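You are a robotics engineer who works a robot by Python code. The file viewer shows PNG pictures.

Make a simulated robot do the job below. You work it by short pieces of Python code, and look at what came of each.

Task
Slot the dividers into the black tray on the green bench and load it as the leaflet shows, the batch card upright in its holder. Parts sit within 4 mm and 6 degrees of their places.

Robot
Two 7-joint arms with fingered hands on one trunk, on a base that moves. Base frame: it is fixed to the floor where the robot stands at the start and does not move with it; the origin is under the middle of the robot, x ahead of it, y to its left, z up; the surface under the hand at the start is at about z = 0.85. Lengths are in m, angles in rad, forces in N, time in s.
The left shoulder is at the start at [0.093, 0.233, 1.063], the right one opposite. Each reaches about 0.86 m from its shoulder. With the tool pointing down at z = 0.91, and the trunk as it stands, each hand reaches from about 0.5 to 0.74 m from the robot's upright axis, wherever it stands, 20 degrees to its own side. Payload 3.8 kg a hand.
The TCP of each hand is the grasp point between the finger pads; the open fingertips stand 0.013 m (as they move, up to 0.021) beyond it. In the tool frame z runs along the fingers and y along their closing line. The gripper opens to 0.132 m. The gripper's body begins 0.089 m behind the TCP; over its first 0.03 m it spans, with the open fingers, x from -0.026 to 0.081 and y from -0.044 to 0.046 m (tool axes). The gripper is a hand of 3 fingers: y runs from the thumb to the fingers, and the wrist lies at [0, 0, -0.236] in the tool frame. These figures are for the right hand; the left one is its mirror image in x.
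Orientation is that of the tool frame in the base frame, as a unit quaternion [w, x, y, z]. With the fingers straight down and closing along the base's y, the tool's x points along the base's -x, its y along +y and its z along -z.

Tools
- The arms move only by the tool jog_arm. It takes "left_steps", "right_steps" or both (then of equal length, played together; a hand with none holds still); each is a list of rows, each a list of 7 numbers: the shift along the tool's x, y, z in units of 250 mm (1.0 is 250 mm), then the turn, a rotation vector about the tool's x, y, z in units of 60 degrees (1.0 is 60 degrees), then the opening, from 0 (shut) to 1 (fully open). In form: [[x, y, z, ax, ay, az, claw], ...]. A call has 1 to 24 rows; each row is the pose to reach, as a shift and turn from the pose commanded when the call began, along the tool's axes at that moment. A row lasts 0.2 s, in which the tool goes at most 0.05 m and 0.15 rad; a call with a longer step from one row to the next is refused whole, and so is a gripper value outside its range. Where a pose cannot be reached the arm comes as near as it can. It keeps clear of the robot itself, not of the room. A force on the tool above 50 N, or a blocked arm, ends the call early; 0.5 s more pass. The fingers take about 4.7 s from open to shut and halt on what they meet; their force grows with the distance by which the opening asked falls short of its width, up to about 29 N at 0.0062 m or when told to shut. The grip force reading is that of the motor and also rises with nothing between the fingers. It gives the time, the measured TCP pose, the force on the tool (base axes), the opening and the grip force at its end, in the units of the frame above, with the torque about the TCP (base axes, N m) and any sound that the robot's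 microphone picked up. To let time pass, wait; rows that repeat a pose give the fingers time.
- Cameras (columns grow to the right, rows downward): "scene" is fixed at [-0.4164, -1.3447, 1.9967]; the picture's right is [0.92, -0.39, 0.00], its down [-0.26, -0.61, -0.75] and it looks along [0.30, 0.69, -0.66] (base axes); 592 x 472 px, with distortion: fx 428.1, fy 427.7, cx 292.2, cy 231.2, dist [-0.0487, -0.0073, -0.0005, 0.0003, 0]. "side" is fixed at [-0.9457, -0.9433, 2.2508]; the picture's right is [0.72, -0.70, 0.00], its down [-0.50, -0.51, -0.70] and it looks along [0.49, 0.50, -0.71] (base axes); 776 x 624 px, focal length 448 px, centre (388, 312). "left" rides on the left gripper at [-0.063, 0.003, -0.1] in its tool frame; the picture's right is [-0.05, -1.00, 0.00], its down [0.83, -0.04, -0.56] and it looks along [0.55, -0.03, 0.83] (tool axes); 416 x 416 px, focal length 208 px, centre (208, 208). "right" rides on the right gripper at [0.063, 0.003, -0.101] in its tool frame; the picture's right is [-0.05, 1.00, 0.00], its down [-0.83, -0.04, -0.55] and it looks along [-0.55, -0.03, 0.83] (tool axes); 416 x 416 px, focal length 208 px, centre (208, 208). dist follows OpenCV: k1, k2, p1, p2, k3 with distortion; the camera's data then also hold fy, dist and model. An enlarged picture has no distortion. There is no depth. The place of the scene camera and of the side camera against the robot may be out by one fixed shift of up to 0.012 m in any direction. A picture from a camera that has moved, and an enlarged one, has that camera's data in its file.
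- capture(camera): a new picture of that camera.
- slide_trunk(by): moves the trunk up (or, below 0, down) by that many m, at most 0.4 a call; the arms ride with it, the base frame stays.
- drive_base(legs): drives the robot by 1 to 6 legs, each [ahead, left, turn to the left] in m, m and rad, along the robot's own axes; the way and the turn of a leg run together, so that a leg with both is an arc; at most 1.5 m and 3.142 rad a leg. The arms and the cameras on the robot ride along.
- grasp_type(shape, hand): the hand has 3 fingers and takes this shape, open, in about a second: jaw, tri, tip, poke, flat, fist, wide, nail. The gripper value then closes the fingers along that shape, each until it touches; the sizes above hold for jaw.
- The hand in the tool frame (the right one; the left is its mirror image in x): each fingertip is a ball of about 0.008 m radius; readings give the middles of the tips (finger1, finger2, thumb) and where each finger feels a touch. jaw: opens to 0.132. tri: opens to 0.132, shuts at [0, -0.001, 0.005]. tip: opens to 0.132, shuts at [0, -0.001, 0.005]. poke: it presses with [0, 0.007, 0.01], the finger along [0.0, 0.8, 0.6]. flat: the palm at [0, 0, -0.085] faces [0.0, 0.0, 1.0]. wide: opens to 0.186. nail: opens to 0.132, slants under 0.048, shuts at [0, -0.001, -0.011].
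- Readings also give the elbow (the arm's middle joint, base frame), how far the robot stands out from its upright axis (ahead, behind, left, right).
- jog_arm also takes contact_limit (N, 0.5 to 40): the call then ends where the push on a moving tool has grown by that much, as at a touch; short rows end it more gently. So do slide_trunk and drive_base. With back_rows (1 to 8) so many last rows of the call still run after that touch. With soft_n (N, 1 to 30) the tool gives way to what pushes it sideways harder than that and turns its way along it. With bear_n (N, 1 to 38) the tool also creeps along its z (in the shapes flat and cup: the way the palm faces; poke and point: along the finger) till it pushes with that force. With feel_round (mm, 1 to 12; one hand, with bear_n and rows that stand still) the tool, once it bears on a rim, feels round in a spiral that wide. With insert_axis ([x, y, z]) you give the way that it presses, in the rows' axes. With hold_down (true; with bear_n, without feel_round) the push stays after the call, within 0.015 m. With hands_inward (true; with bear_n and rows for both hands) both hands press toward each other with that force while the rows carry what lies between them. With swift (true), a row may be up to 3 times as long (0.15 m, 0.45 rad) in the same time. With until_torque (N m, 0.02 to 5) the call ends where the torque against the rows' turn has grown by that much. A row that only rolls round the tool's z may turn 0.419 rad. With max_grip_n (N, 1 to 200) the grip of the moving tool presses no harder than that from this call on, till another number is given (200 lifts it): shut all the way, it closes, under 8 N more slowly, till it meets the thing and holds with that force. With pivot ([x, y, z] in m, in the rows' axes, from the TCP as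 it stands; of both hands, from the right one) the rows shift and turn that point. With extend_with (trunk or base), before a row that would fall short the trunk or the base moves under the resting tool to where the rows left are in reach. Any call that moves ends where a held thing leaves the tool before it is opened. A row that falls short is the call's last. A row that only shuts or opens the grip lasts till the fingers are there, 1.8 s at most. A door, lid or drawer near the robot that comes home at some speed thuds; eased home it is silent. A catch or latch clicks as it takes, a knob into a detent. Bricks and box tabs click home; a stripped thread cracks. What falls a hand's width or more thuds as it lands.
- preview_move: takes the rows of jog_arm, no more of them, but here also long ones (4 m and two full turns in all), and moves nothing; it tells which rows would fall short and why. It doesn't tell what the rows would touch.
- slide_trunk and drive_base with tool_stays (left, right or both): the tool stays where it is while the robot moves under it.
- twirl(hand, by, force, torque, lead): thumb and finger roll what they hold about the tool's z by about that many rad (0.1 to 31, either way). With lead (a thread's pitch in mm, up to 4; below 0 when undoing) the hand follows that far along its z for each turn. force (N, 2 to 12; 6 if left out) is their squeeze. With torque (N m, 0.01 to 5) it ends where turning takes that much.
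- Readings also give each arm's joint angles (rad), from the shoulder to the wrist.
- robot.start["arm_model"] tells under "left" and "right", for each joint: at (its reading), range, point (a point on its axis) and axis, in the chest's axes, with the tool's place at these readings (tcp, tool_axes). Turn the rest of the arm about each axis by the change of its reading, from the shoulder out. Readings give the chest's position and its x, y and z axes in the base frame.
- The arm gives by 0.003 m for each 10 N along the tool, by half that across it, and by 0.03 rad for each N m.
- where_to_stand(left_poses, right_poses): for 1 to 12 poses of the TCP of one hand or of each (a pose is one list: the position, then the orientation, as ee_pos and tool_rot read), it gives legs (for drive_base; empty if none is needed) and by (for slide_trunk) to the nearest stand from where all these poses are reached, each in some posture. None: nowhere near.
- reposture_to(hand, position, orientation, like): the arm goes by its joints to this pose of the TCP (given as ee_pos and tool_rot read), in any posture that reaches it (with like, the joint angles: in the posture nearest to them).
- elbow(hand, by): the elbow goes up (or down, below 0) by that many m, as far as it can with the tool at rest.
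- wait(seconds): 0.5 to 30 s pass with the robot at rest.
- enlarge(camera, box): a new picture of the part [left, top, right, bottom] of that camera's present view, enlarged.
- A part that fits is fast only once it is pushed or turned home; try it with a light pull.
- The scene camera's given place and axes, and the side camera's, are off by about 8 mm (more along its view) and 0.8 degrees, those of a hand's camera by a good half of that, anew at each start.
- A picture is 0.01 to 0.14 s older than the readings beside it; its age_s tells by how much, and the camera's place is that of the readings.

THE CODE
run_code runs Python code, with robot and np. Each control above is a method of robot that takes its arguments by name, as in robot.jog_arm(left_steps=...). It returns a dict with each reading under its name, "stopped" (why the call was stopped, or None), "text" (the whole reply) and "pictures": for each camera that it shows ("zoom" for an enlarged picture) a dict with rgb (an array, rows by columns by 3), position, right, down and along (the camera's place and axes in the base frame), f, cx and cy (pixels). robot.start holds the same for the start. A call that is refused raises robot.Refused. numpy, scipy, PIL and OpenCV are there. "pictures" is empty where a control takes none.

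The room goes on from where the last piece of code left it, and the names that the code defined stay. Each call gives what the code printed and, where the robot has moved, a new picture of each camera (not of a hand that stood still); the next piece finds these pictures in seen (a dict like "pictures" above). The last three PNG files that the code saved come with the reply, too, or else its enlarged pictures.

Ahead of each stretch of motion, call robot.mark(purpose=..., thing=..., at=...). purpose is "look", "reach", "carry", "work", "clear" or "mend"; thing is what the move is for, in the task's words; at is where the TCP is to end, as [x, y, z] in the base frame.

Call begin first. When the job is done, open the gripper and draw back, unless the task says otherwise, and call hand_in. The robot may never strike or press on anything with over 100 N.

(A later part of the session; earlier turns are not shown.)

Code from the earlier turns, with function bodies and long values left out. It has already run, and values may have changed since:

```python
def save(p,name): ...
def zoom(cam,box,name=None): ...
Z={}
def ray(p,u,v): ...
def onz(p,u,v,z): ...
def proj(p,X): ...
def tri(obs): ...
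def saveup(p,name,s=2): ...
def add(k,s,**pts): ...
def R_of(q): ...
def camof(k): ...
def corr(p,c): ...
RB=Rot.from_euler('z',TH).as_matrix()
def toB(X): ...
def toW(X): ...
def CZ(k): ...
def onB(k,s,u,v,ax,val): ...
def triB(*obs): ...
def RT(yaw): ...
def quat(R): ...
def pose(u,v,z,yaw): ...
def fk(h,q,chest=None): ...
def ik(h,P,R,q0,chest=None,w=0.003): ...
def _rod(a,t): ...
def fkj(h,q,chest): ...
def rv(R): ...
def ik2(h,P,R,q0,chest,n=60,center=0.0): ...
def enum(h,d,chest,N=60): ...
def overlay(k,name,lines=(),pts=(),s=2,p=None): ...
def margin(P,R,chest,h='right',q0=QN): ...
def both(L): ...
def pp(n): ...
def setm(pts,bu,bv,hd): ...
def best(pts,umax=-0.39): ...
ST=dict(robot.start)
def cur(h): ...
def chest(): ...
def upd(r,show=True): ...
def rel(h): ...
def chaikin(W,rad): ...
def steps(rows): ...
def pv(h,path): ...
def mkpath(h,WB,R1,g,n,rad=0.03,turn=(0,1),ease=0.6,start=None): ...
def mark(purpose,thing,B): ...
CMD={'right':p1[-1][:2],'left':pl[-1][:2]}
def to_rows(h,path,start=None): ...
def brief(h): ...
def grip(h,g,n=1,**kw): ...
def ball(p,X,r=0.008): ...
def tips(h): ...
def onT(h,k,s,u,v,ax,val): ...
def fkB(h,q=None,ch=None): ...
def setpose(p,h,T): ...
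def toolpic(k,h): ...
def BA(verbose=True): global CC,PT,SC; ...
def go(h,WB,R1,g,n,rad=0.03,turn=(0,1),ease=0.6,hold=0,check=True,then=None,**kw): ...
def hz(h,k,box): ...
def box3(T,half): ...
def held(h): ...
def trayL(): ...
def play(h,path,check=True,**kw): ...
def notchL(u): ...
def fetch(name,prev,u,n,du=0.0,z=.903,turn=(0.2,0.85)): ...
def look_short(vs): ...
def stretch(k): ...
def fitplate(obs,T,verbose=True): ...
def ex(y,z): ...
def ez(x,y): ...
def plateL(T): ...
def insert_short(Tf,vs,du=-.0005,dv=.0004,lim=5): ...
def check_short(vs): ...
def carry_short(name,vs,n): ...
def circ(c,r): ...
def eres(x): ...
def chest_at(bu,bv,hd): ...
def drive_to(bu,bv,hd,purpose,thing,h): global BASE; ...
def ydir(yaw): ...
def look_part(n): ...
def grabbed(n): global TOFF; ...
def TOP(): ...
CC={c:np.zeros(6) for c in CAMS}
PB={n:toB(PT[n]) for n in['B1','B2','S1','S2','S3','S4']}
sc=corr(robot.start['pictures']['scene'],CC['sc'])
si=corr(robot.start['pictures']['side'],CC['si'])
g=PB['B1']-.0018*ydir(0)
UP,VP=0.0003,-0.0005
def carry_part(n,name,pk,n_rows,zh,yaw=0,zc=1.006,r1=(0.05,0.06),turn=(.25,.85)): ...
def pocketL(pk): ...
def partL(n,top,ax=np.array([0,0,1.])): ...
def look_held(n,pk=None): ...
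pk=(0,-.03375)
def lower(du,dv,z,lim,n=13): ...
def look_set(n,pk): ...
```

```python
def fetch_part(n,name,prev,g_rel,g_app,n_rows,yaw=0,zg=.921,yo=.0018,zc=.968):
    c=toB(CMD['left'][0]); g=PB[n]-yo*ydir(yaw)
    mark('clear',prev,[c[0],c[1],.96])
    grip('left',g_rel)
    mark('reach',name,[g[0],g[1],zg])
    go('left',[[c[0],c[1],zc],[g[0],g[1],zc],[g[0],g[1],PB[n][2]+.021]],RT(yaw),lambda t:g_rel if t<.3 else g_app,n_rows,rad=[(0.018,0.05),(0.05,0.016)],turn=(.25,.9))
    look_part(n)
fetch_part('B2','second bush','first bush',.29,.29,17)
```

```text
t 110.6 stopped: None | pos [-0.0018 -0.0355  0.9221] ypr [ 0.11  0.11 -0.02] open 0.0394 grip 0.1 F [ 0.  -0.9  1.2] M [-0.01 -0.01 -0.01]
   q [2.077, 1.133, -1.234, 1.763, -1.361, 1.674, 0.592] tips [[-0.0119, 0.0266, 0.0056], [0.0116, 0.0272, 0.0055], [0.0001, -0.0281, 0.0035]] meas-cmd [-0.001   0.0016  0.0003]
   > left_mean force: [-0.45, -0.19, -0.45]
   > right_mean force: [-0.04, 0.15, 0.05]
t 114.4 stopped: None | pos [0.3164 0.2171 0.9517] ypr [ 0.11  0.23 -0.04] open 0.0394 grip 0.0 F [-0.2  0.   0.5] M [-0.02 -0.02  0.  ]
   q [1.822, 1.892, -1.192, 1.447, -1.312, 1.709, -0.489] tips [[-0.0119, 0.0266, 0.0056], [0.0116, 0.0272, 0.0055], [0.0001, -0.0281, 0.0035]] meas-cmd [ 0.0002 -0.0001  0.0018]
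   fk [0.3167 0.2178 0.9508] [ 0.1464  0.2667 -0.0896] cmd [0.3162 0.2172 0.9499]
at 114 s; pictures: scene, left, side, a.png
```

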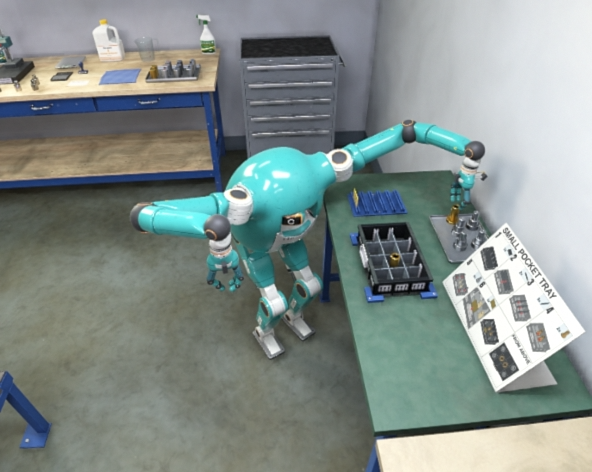

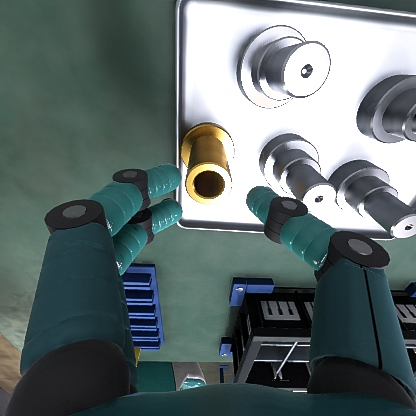

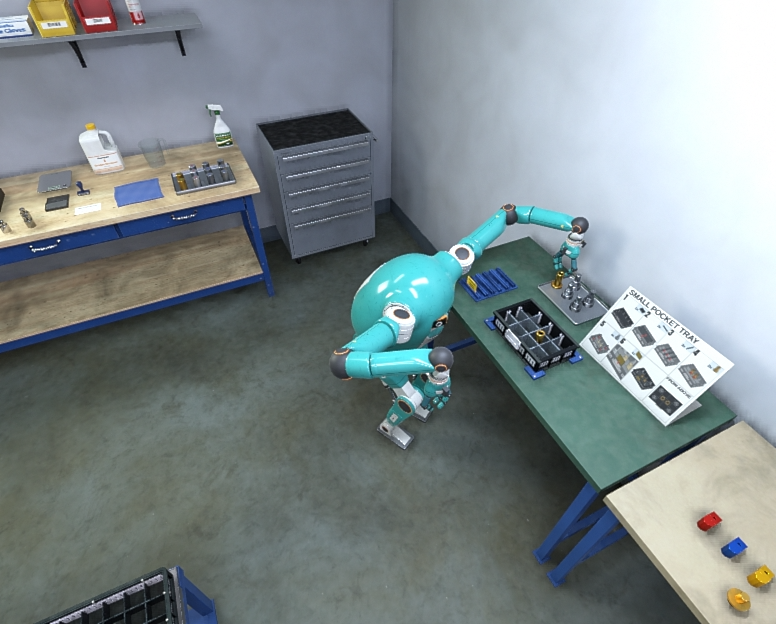

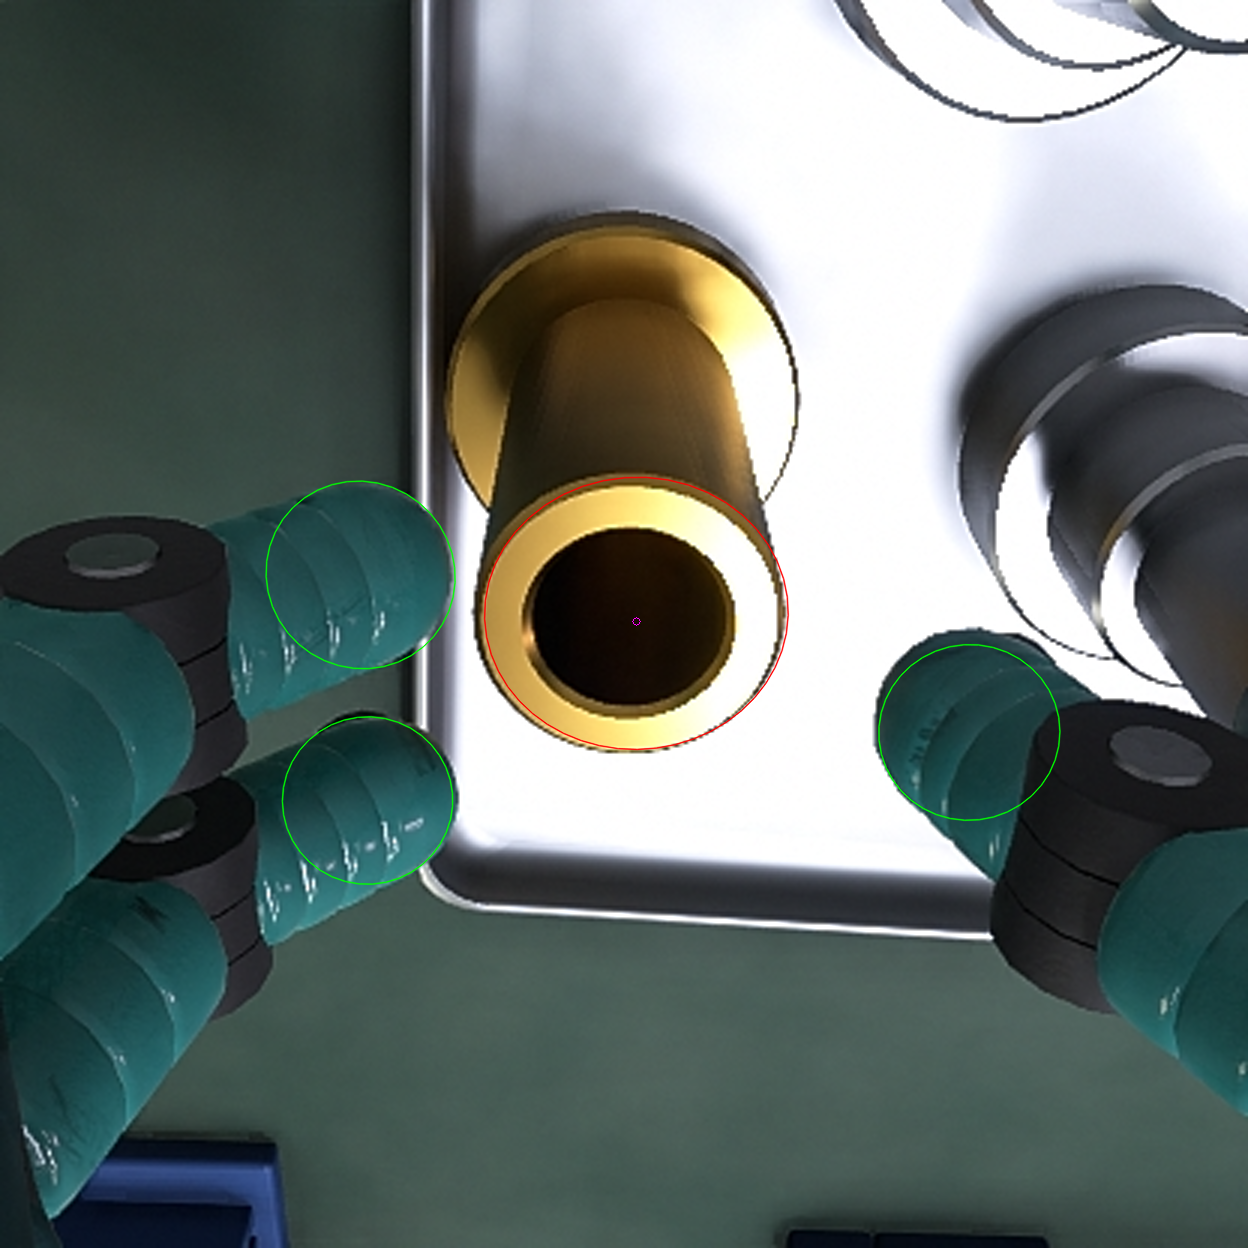

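```python
def grab(n,g_app,yaw=0,zg=.921,yo=.0018,**kw):
    g=PB[n]-yo*ydir(yaw); assert np.linalg.norm(g[:2]-toB(CMD['left'][0])[:2])<0.003
    go('left',[[g[0],g[1],zg]],RT(yaw),g_app,4,then=0.0,**kw); grabbed(n)
    T=np.array(ST['left_fingertips'])
    return ST['left_finger_force']>12 and abs(T[0,1]-T[1,1])<0.0045 and ', -]' not in str(ST.get('left_touch'))
PB['B2']=PB['B2']+[0,.0006,0]
assert grab('B2',.29,zg=.9205)
pk=(0,.03375)
carry_part('B2','second bush',pk,19,.981); look_held('B2',pk)
```

```text
t 117.0 stopped: None | pos [0.3166 0.2166 0.9217] ypr [0.11 0.13 0.09] open 0.0228 grip 18.1 F [0.7 0.1 0.8] M [ 0.03  0.02 -0.03]
   q [1.763, 1.904, -1.225, 1.487, -1.299, 1.613, -0.485] tips [[-0.0126, 0.0196, 0.0054], [0.0116, 0.0213, 0.0048], [-0.0005, -0.0195, 0.004]] meas-cmd [ 0.0003 -0.0012  0.0012]
   > left_touch: [[-0.0086, 0.0157, 0.0045], [0.0084, 0.017, 0.0051], [0.0001, -0.014, 0.0043]]
   fk [0.317  0.2179 0.9209] [ 0.1326  0.118  -0.0496] cmd [0.3162 0.2178 0.9205]
t 121.2 stopped: None | pos [0.0026 0.0319 0.9794] ypr [-0.    0.11 -0.02] open 0.0225 grip 21.8 F [-0.4  0.2 -4.7] M [-0.01 -0.01 -0.06]
   q [2.143, 1.312, -1.14, 1.944, -1.213, 1.773, 0.651] tips [[-0.0119, 0.0187, 0.0047], [0.0116, 0.0213, 0.0048], [-0.0005, -0.0195, 0.004]] meas-cmd [ 0.0023  0.0005 -0.0016]
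   > left_touch: [[-0.0083, 0.0156, 0.0046], [0.0082, 0.0164, 0.0055], [0.0013, -0.0135, 0.0041]]
   fk [0.0002 0.0324 0.9804] [ 0.0999  0.1919 -0.0415] cmd [0.0003 0.0315 0.981 ]
at 121 s; pictures: scene, left, side, b.png, c.png, a.png
```

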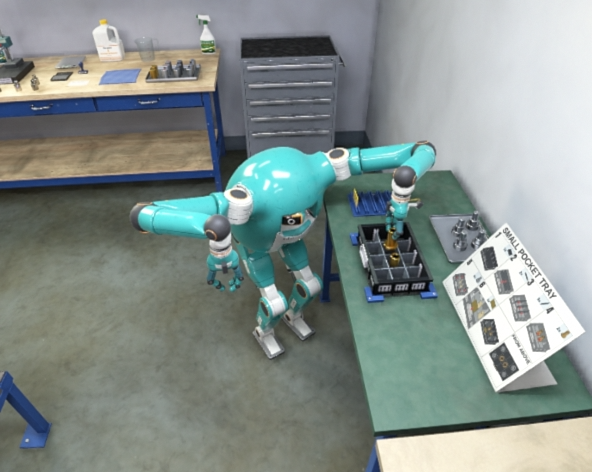

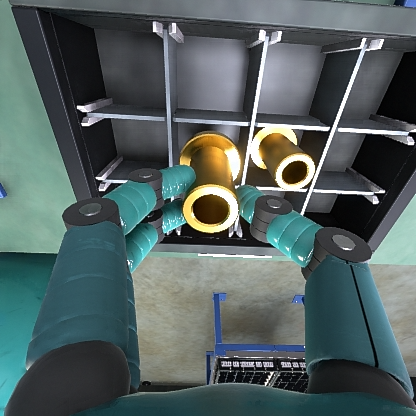

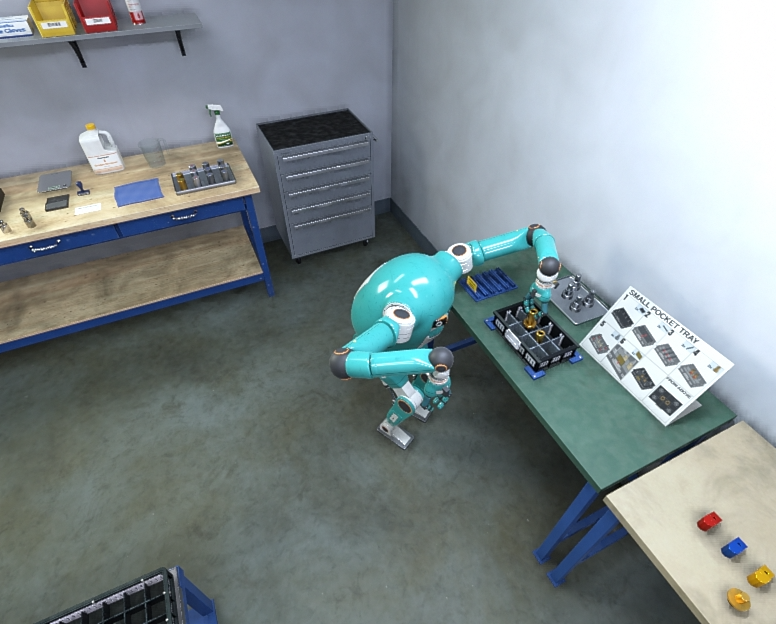

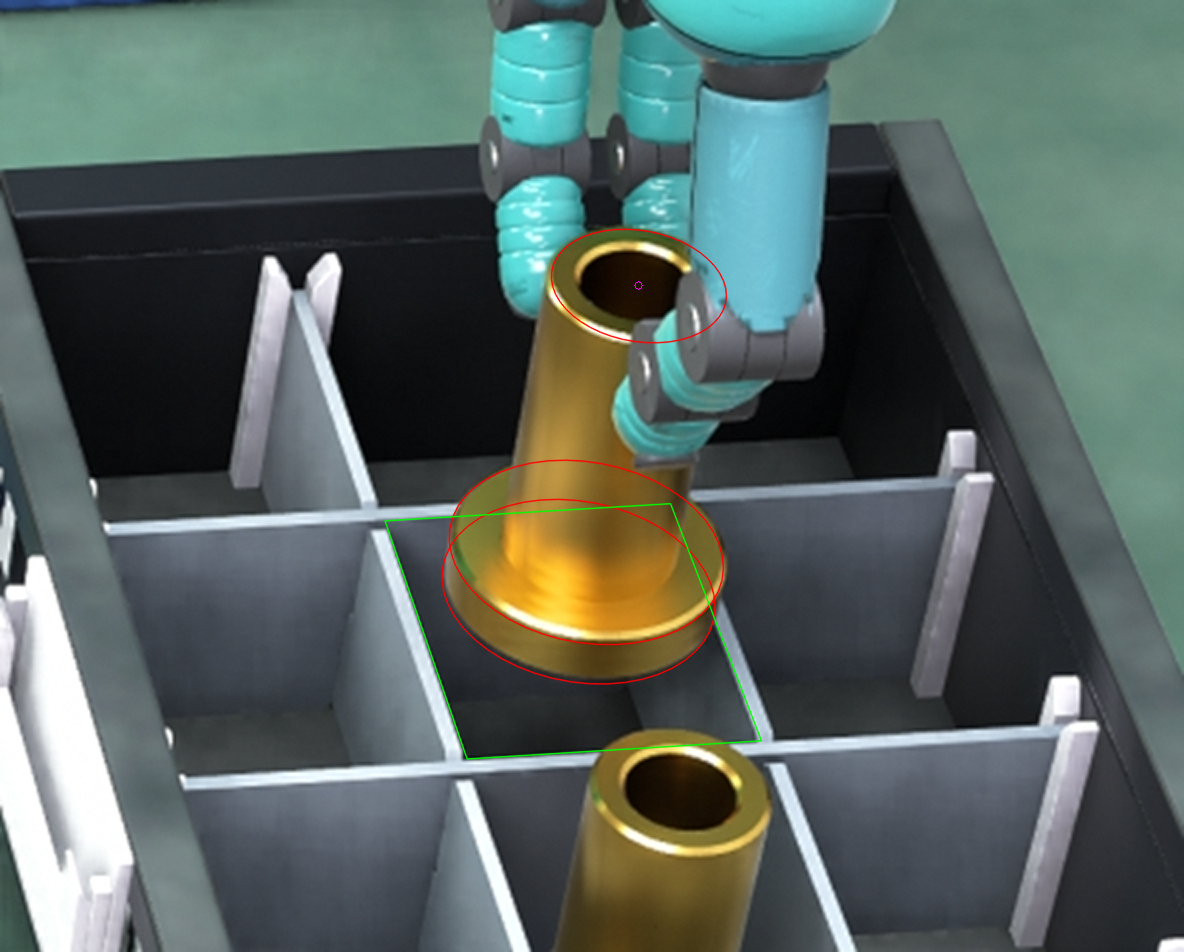

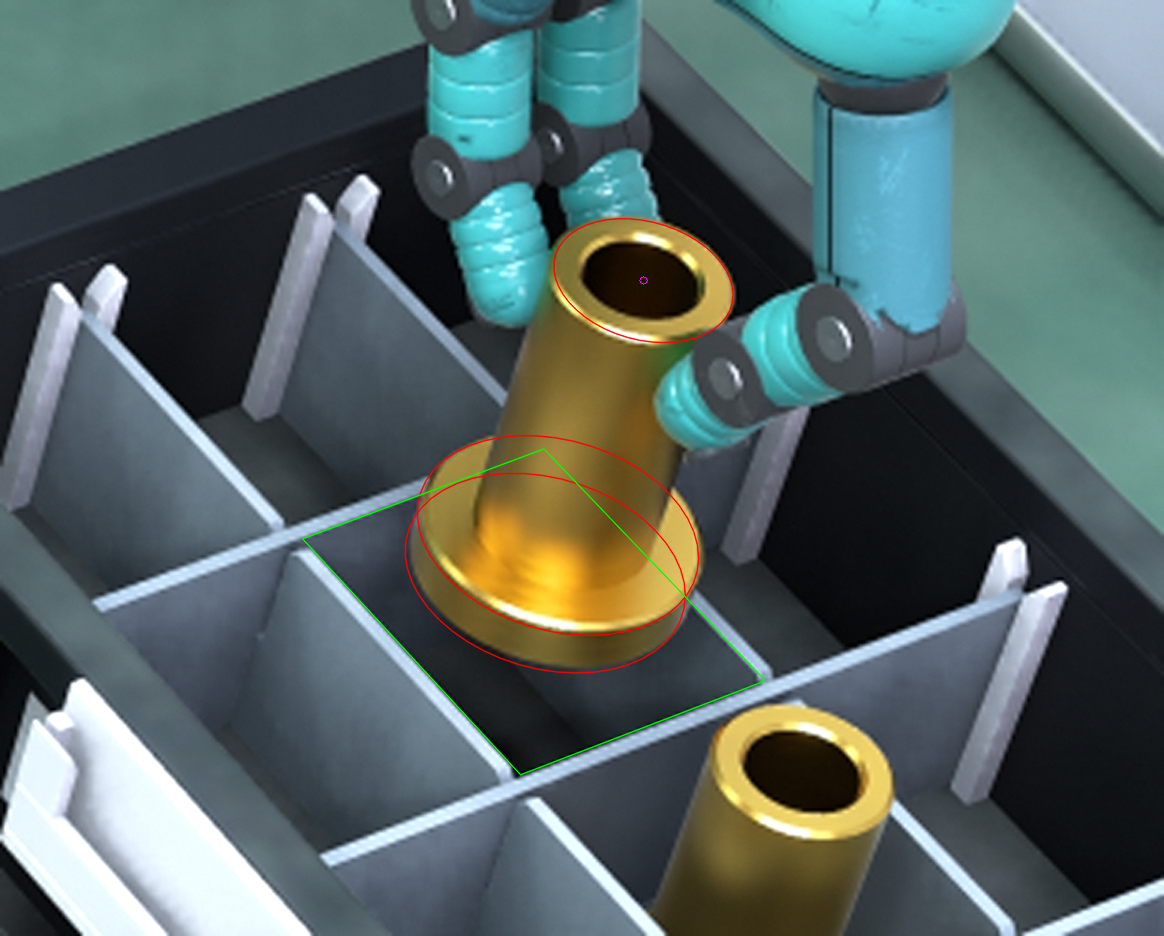

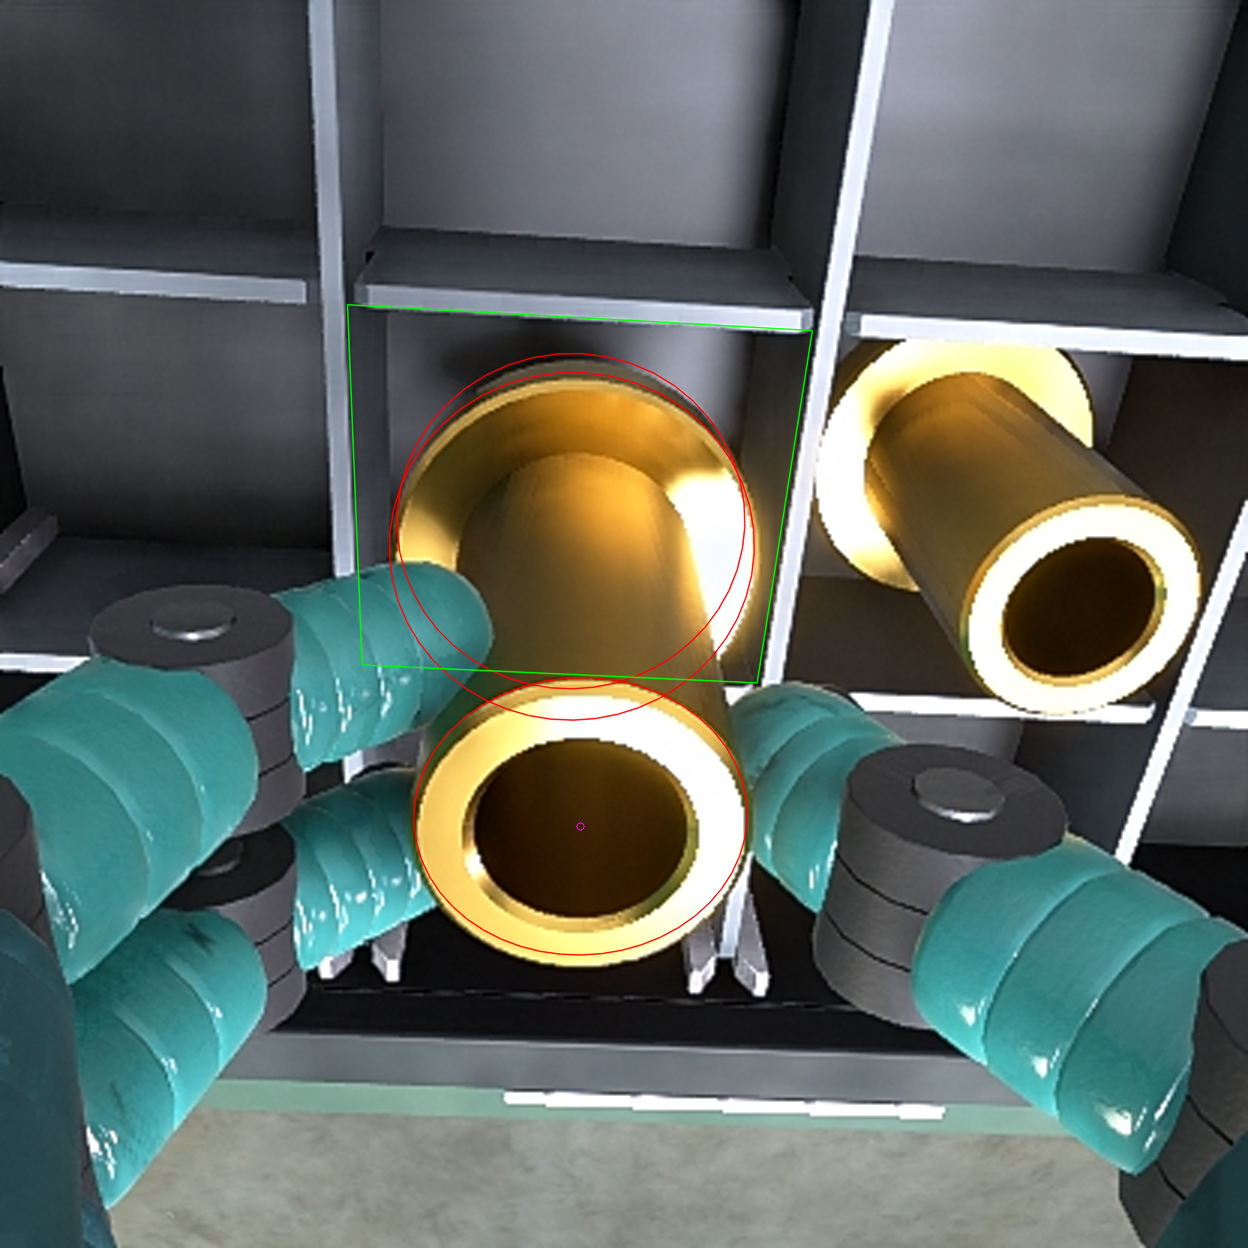

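```python
lower(0,0,.918,5); look_set('B2',pk)
```

```text
t 124.7 stopped: stopped in row 13 (left hand): the force on the tool changed by as much as was asked; the commanded pose now lies on the row's line, as far along as the tool got | pos [0.0017 0.0311 0.9208] ypr [ 0.11  0.23 -0.04] open 0.0225 grip 22.0 F [ 0.8 -0.4 -2.7] M [ 0.   -0.01  0.01]
   q [2.025, 1.314, -1.171, 2.018, -1.314, 1.665, 0.665] tips [[-0.0119, 0.0187, 0.0047], [0.0119, 0.0205, 0.0045], [-0.0005, -0.0195, 0.004]] meas-cmd [ 0.0014 -0.0004 -0.0002]
   > left_touch: [[-0.0083, 0.0161, 0.0053], [0.0074, 0.0155, 0.0049], [0.0012, -0.0134, 0.0045]]
   > stopped in row 13 (left hand): the force on the tool changed by as much as was asked; the commanded pose now lies on the row's line, as far along as the tool got
   fk [-0.0003  0.0311  0.9212] [ 0.0211  0.2441 -0.0496] cmd [0.0003 0.0315 0.921 ]
at 125 s; pictures: scene, left, side, c.png, a.png
```

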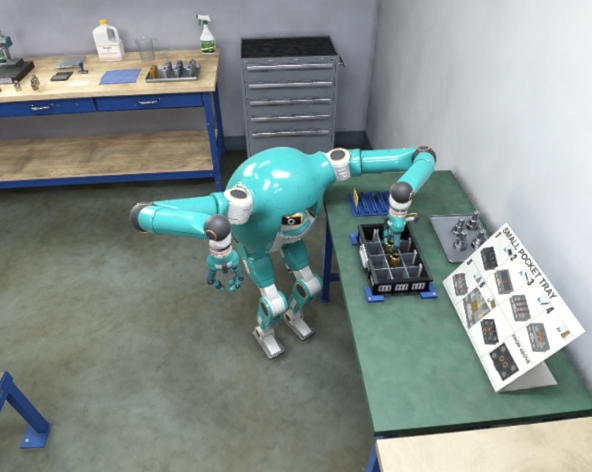

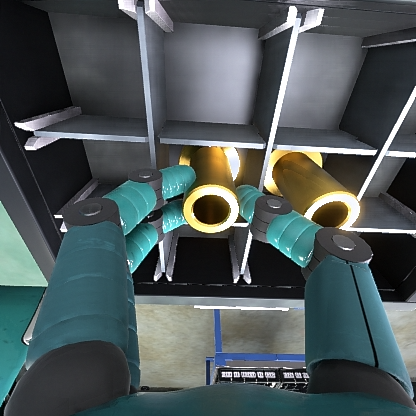

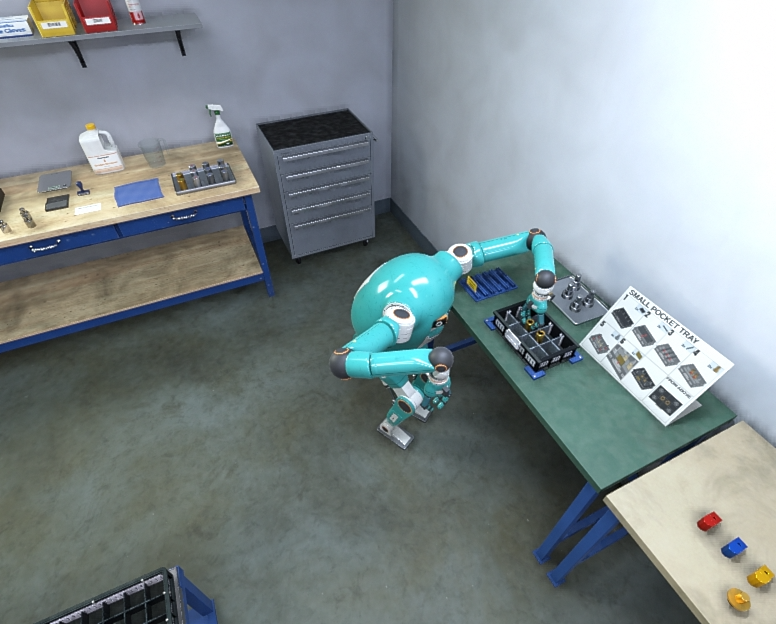

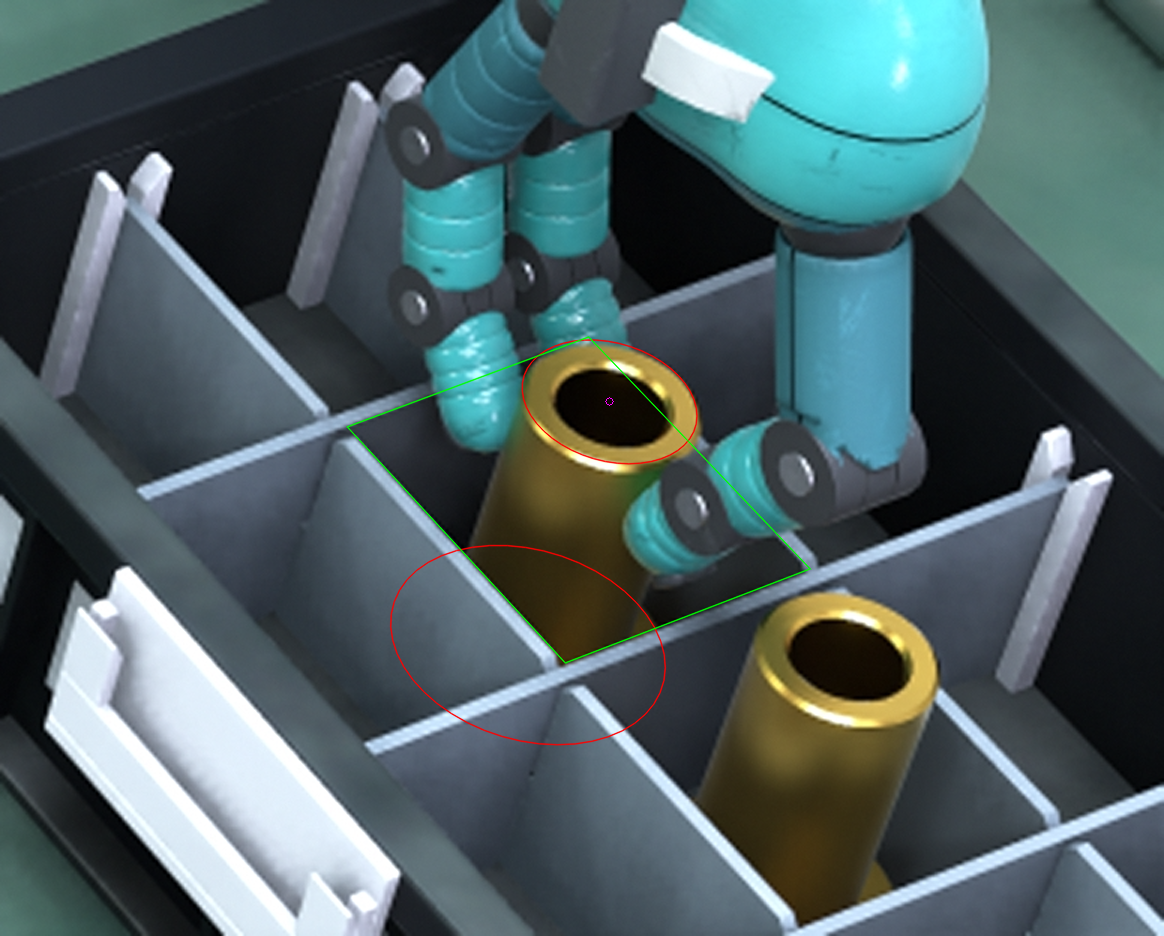

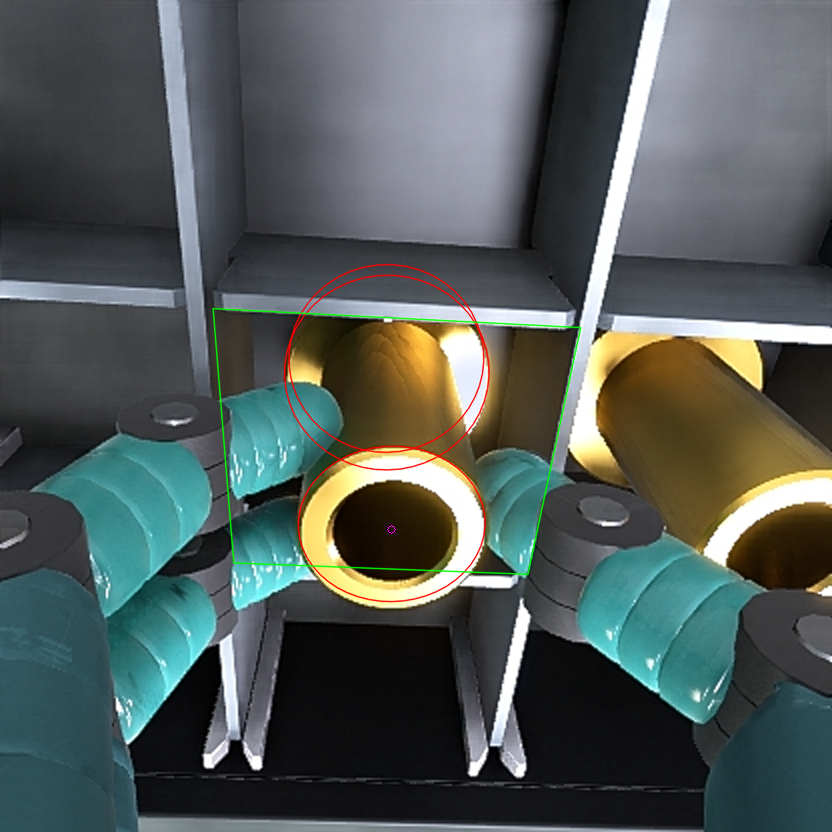

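```python
fetch_part('S3','first shaft','second bush',.28,.24,14,zg=.927,yo=.002)
```

```text
t 125.9 stopped: None | pos [-0.0014  0.0313  0.9202] ypr [ 0.11  0.23 -0.04] open 0.0353 grip 0.0 F [ 0.9  0.2 -0.1] M [0.01 0.06 0.02]
   q [2.025, 1.314, -1.171, 2.019, -1.314, 1.665, 0.668] tips [[-0.0124, 0.0266, 0.0061], [0.0122, 0.0268, 0.0057], [0.0, -0.0285, 0.0034]] meas-cmd [-0.0017 -0.0002 -0.0008]
   > left_mean force: [0.4, -0.18, -0.2]
   > right_mean force: [0.04, -0.06, -0.03]
t 129.2 stopped: None | pos [0.2902 0.0625 0.9514] ypr [ 0.    0.34 -0.06] open 0.0322 grip 0.2 F [-0.2  0.6  0.7] M [0.03 0.04 0.02]
   q [1.946, 1.454, -1.157, 1.182, -1.461, 1.798, -0.323] tips [[-0.0125, 0.0238, 0.0045], [0.0125, 0.0238, 0.0045], [0.0005, -0.0256, 0.0042]] meas-cmd [ 0.0005 -0.0002 -0.0015]
   fk [0.2889 0.063  0.9519] [-0.098   0.3132 -0.0329] cmd [0.2897 0.0627 0.9529]
at 129 s; pictures: scene, left, side, a.png
```

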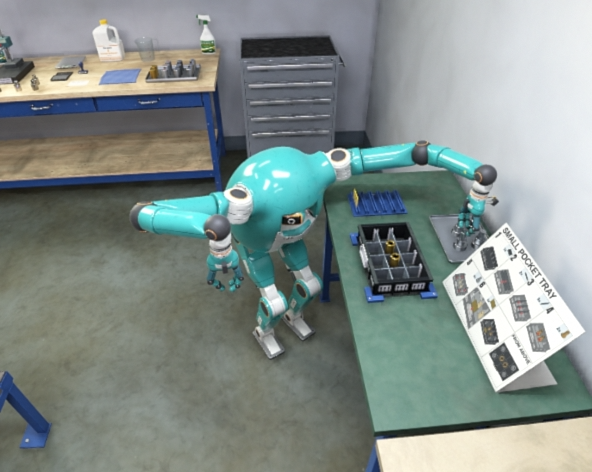

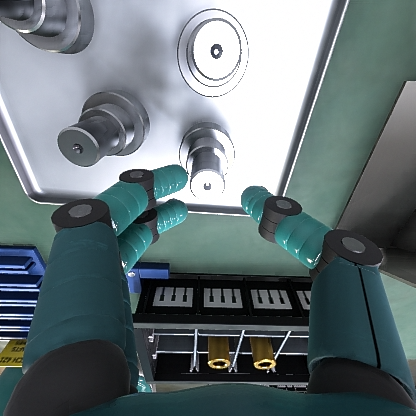

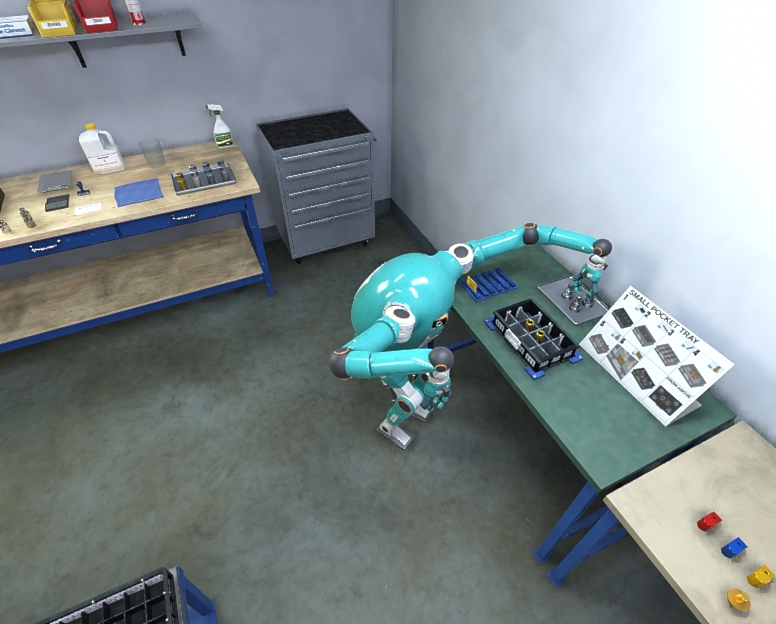

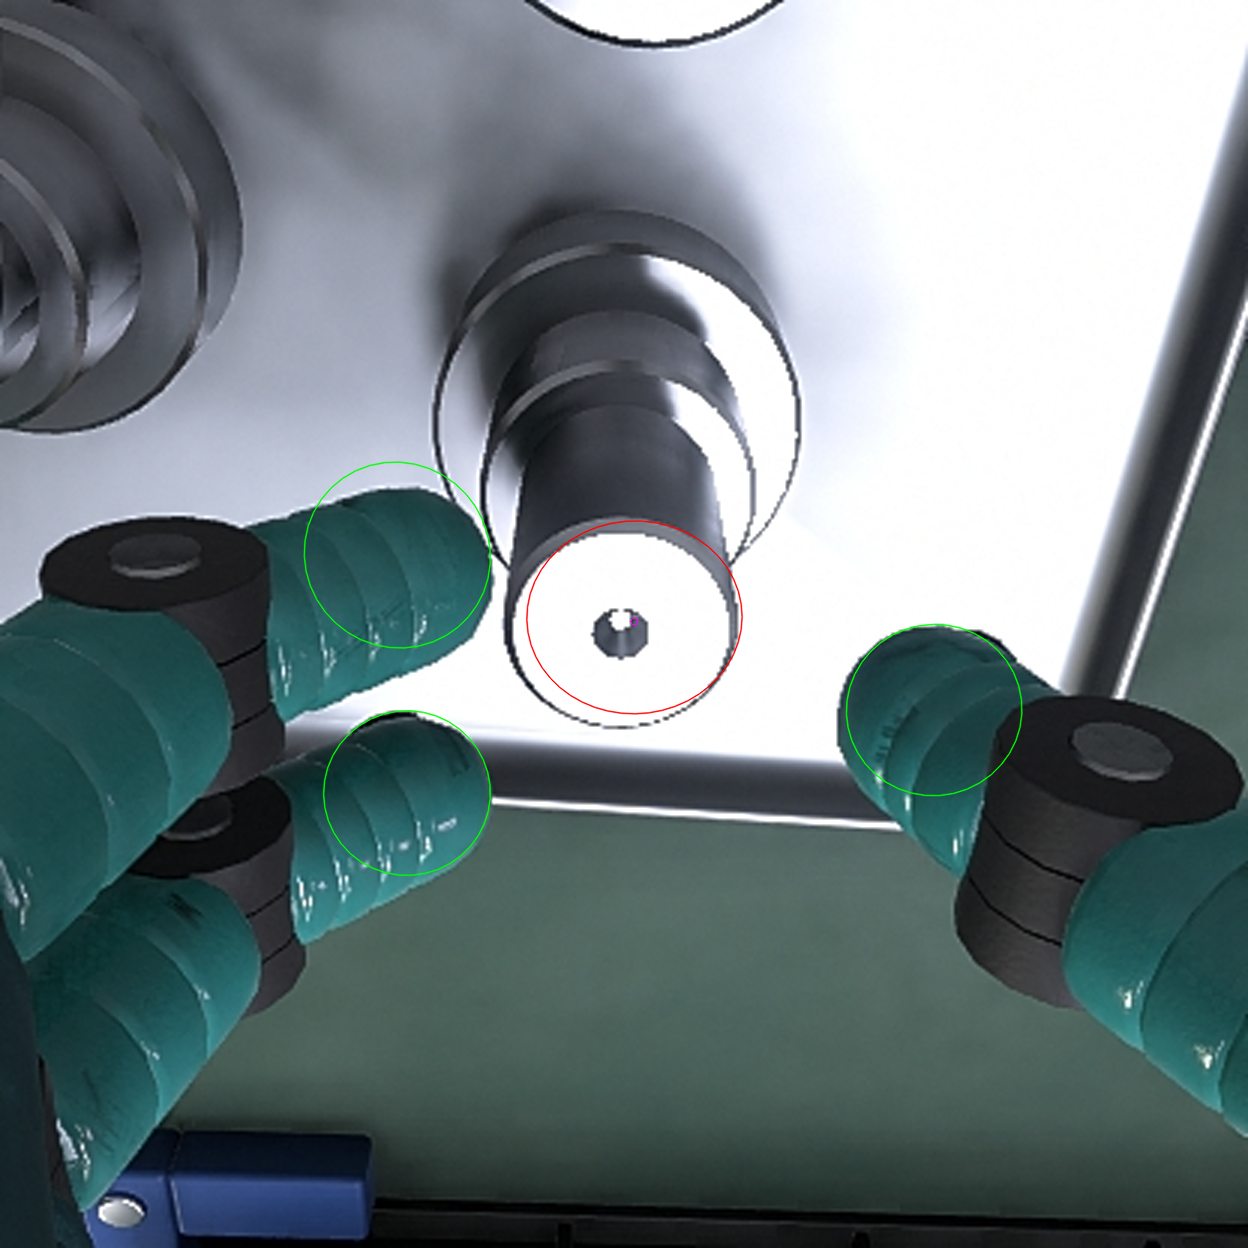

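```python
def seen_top(n,u,v):
    dz=((cur('left')[0][2]+fkB('left')[0][2])/2-CMD['left'][0][2])*0.6
    X=onB('l_p',3,u,v,2,PB[n][2]-dz); print('seen',X,'was',PB[n]); assert np.linalg.norm(X[:2]-PB[n][:2])<.003
    PB[n]=np.array([X[0],X[1],PB[n][2]])
seen_top('S3',620,633)
print(grab('S3',.24,zg=.927,yo=.002,max_grip_n=28)); look_held('S3')
```

```text
seen [0.2887 0.0661 0.9326] was [0.2897 0.0647 0.9319]
t 132.1 stopped: None | pos [0.2892 0.0632 0.927 ] ypr [ 0.    0.09 -0.13] open 0.0164 grip 22.8 F [ 0.1 -0.6 -0.1] M [ 0.03  0.03 -0.01]
   q [1.887, 1.473, -1.159, 1.232, -1.452, 1.737, -0.304] tips [[-0.0122, 0.0153, 0.0052], [0.0116, 0.0138, 0.0052], [0.0002, -0.0157, 0.0025]] meas-cmd [ 0.0005 -0.0009  0.    ]
   > left_touch: [[-0.0084, 0.0111, 0.005], [0.008, 0.0115, 0.0049], [-0.0011, -0.0098, 0.0021]]
   fk [0.2882 0.0651 0.9266] [ 0.042   0.2187 -0.0712] cmd [0.2887 0.0641 0.927 ]
True
at 132 s; pictures: scene, left, side, b.png, c.png, a.png
```

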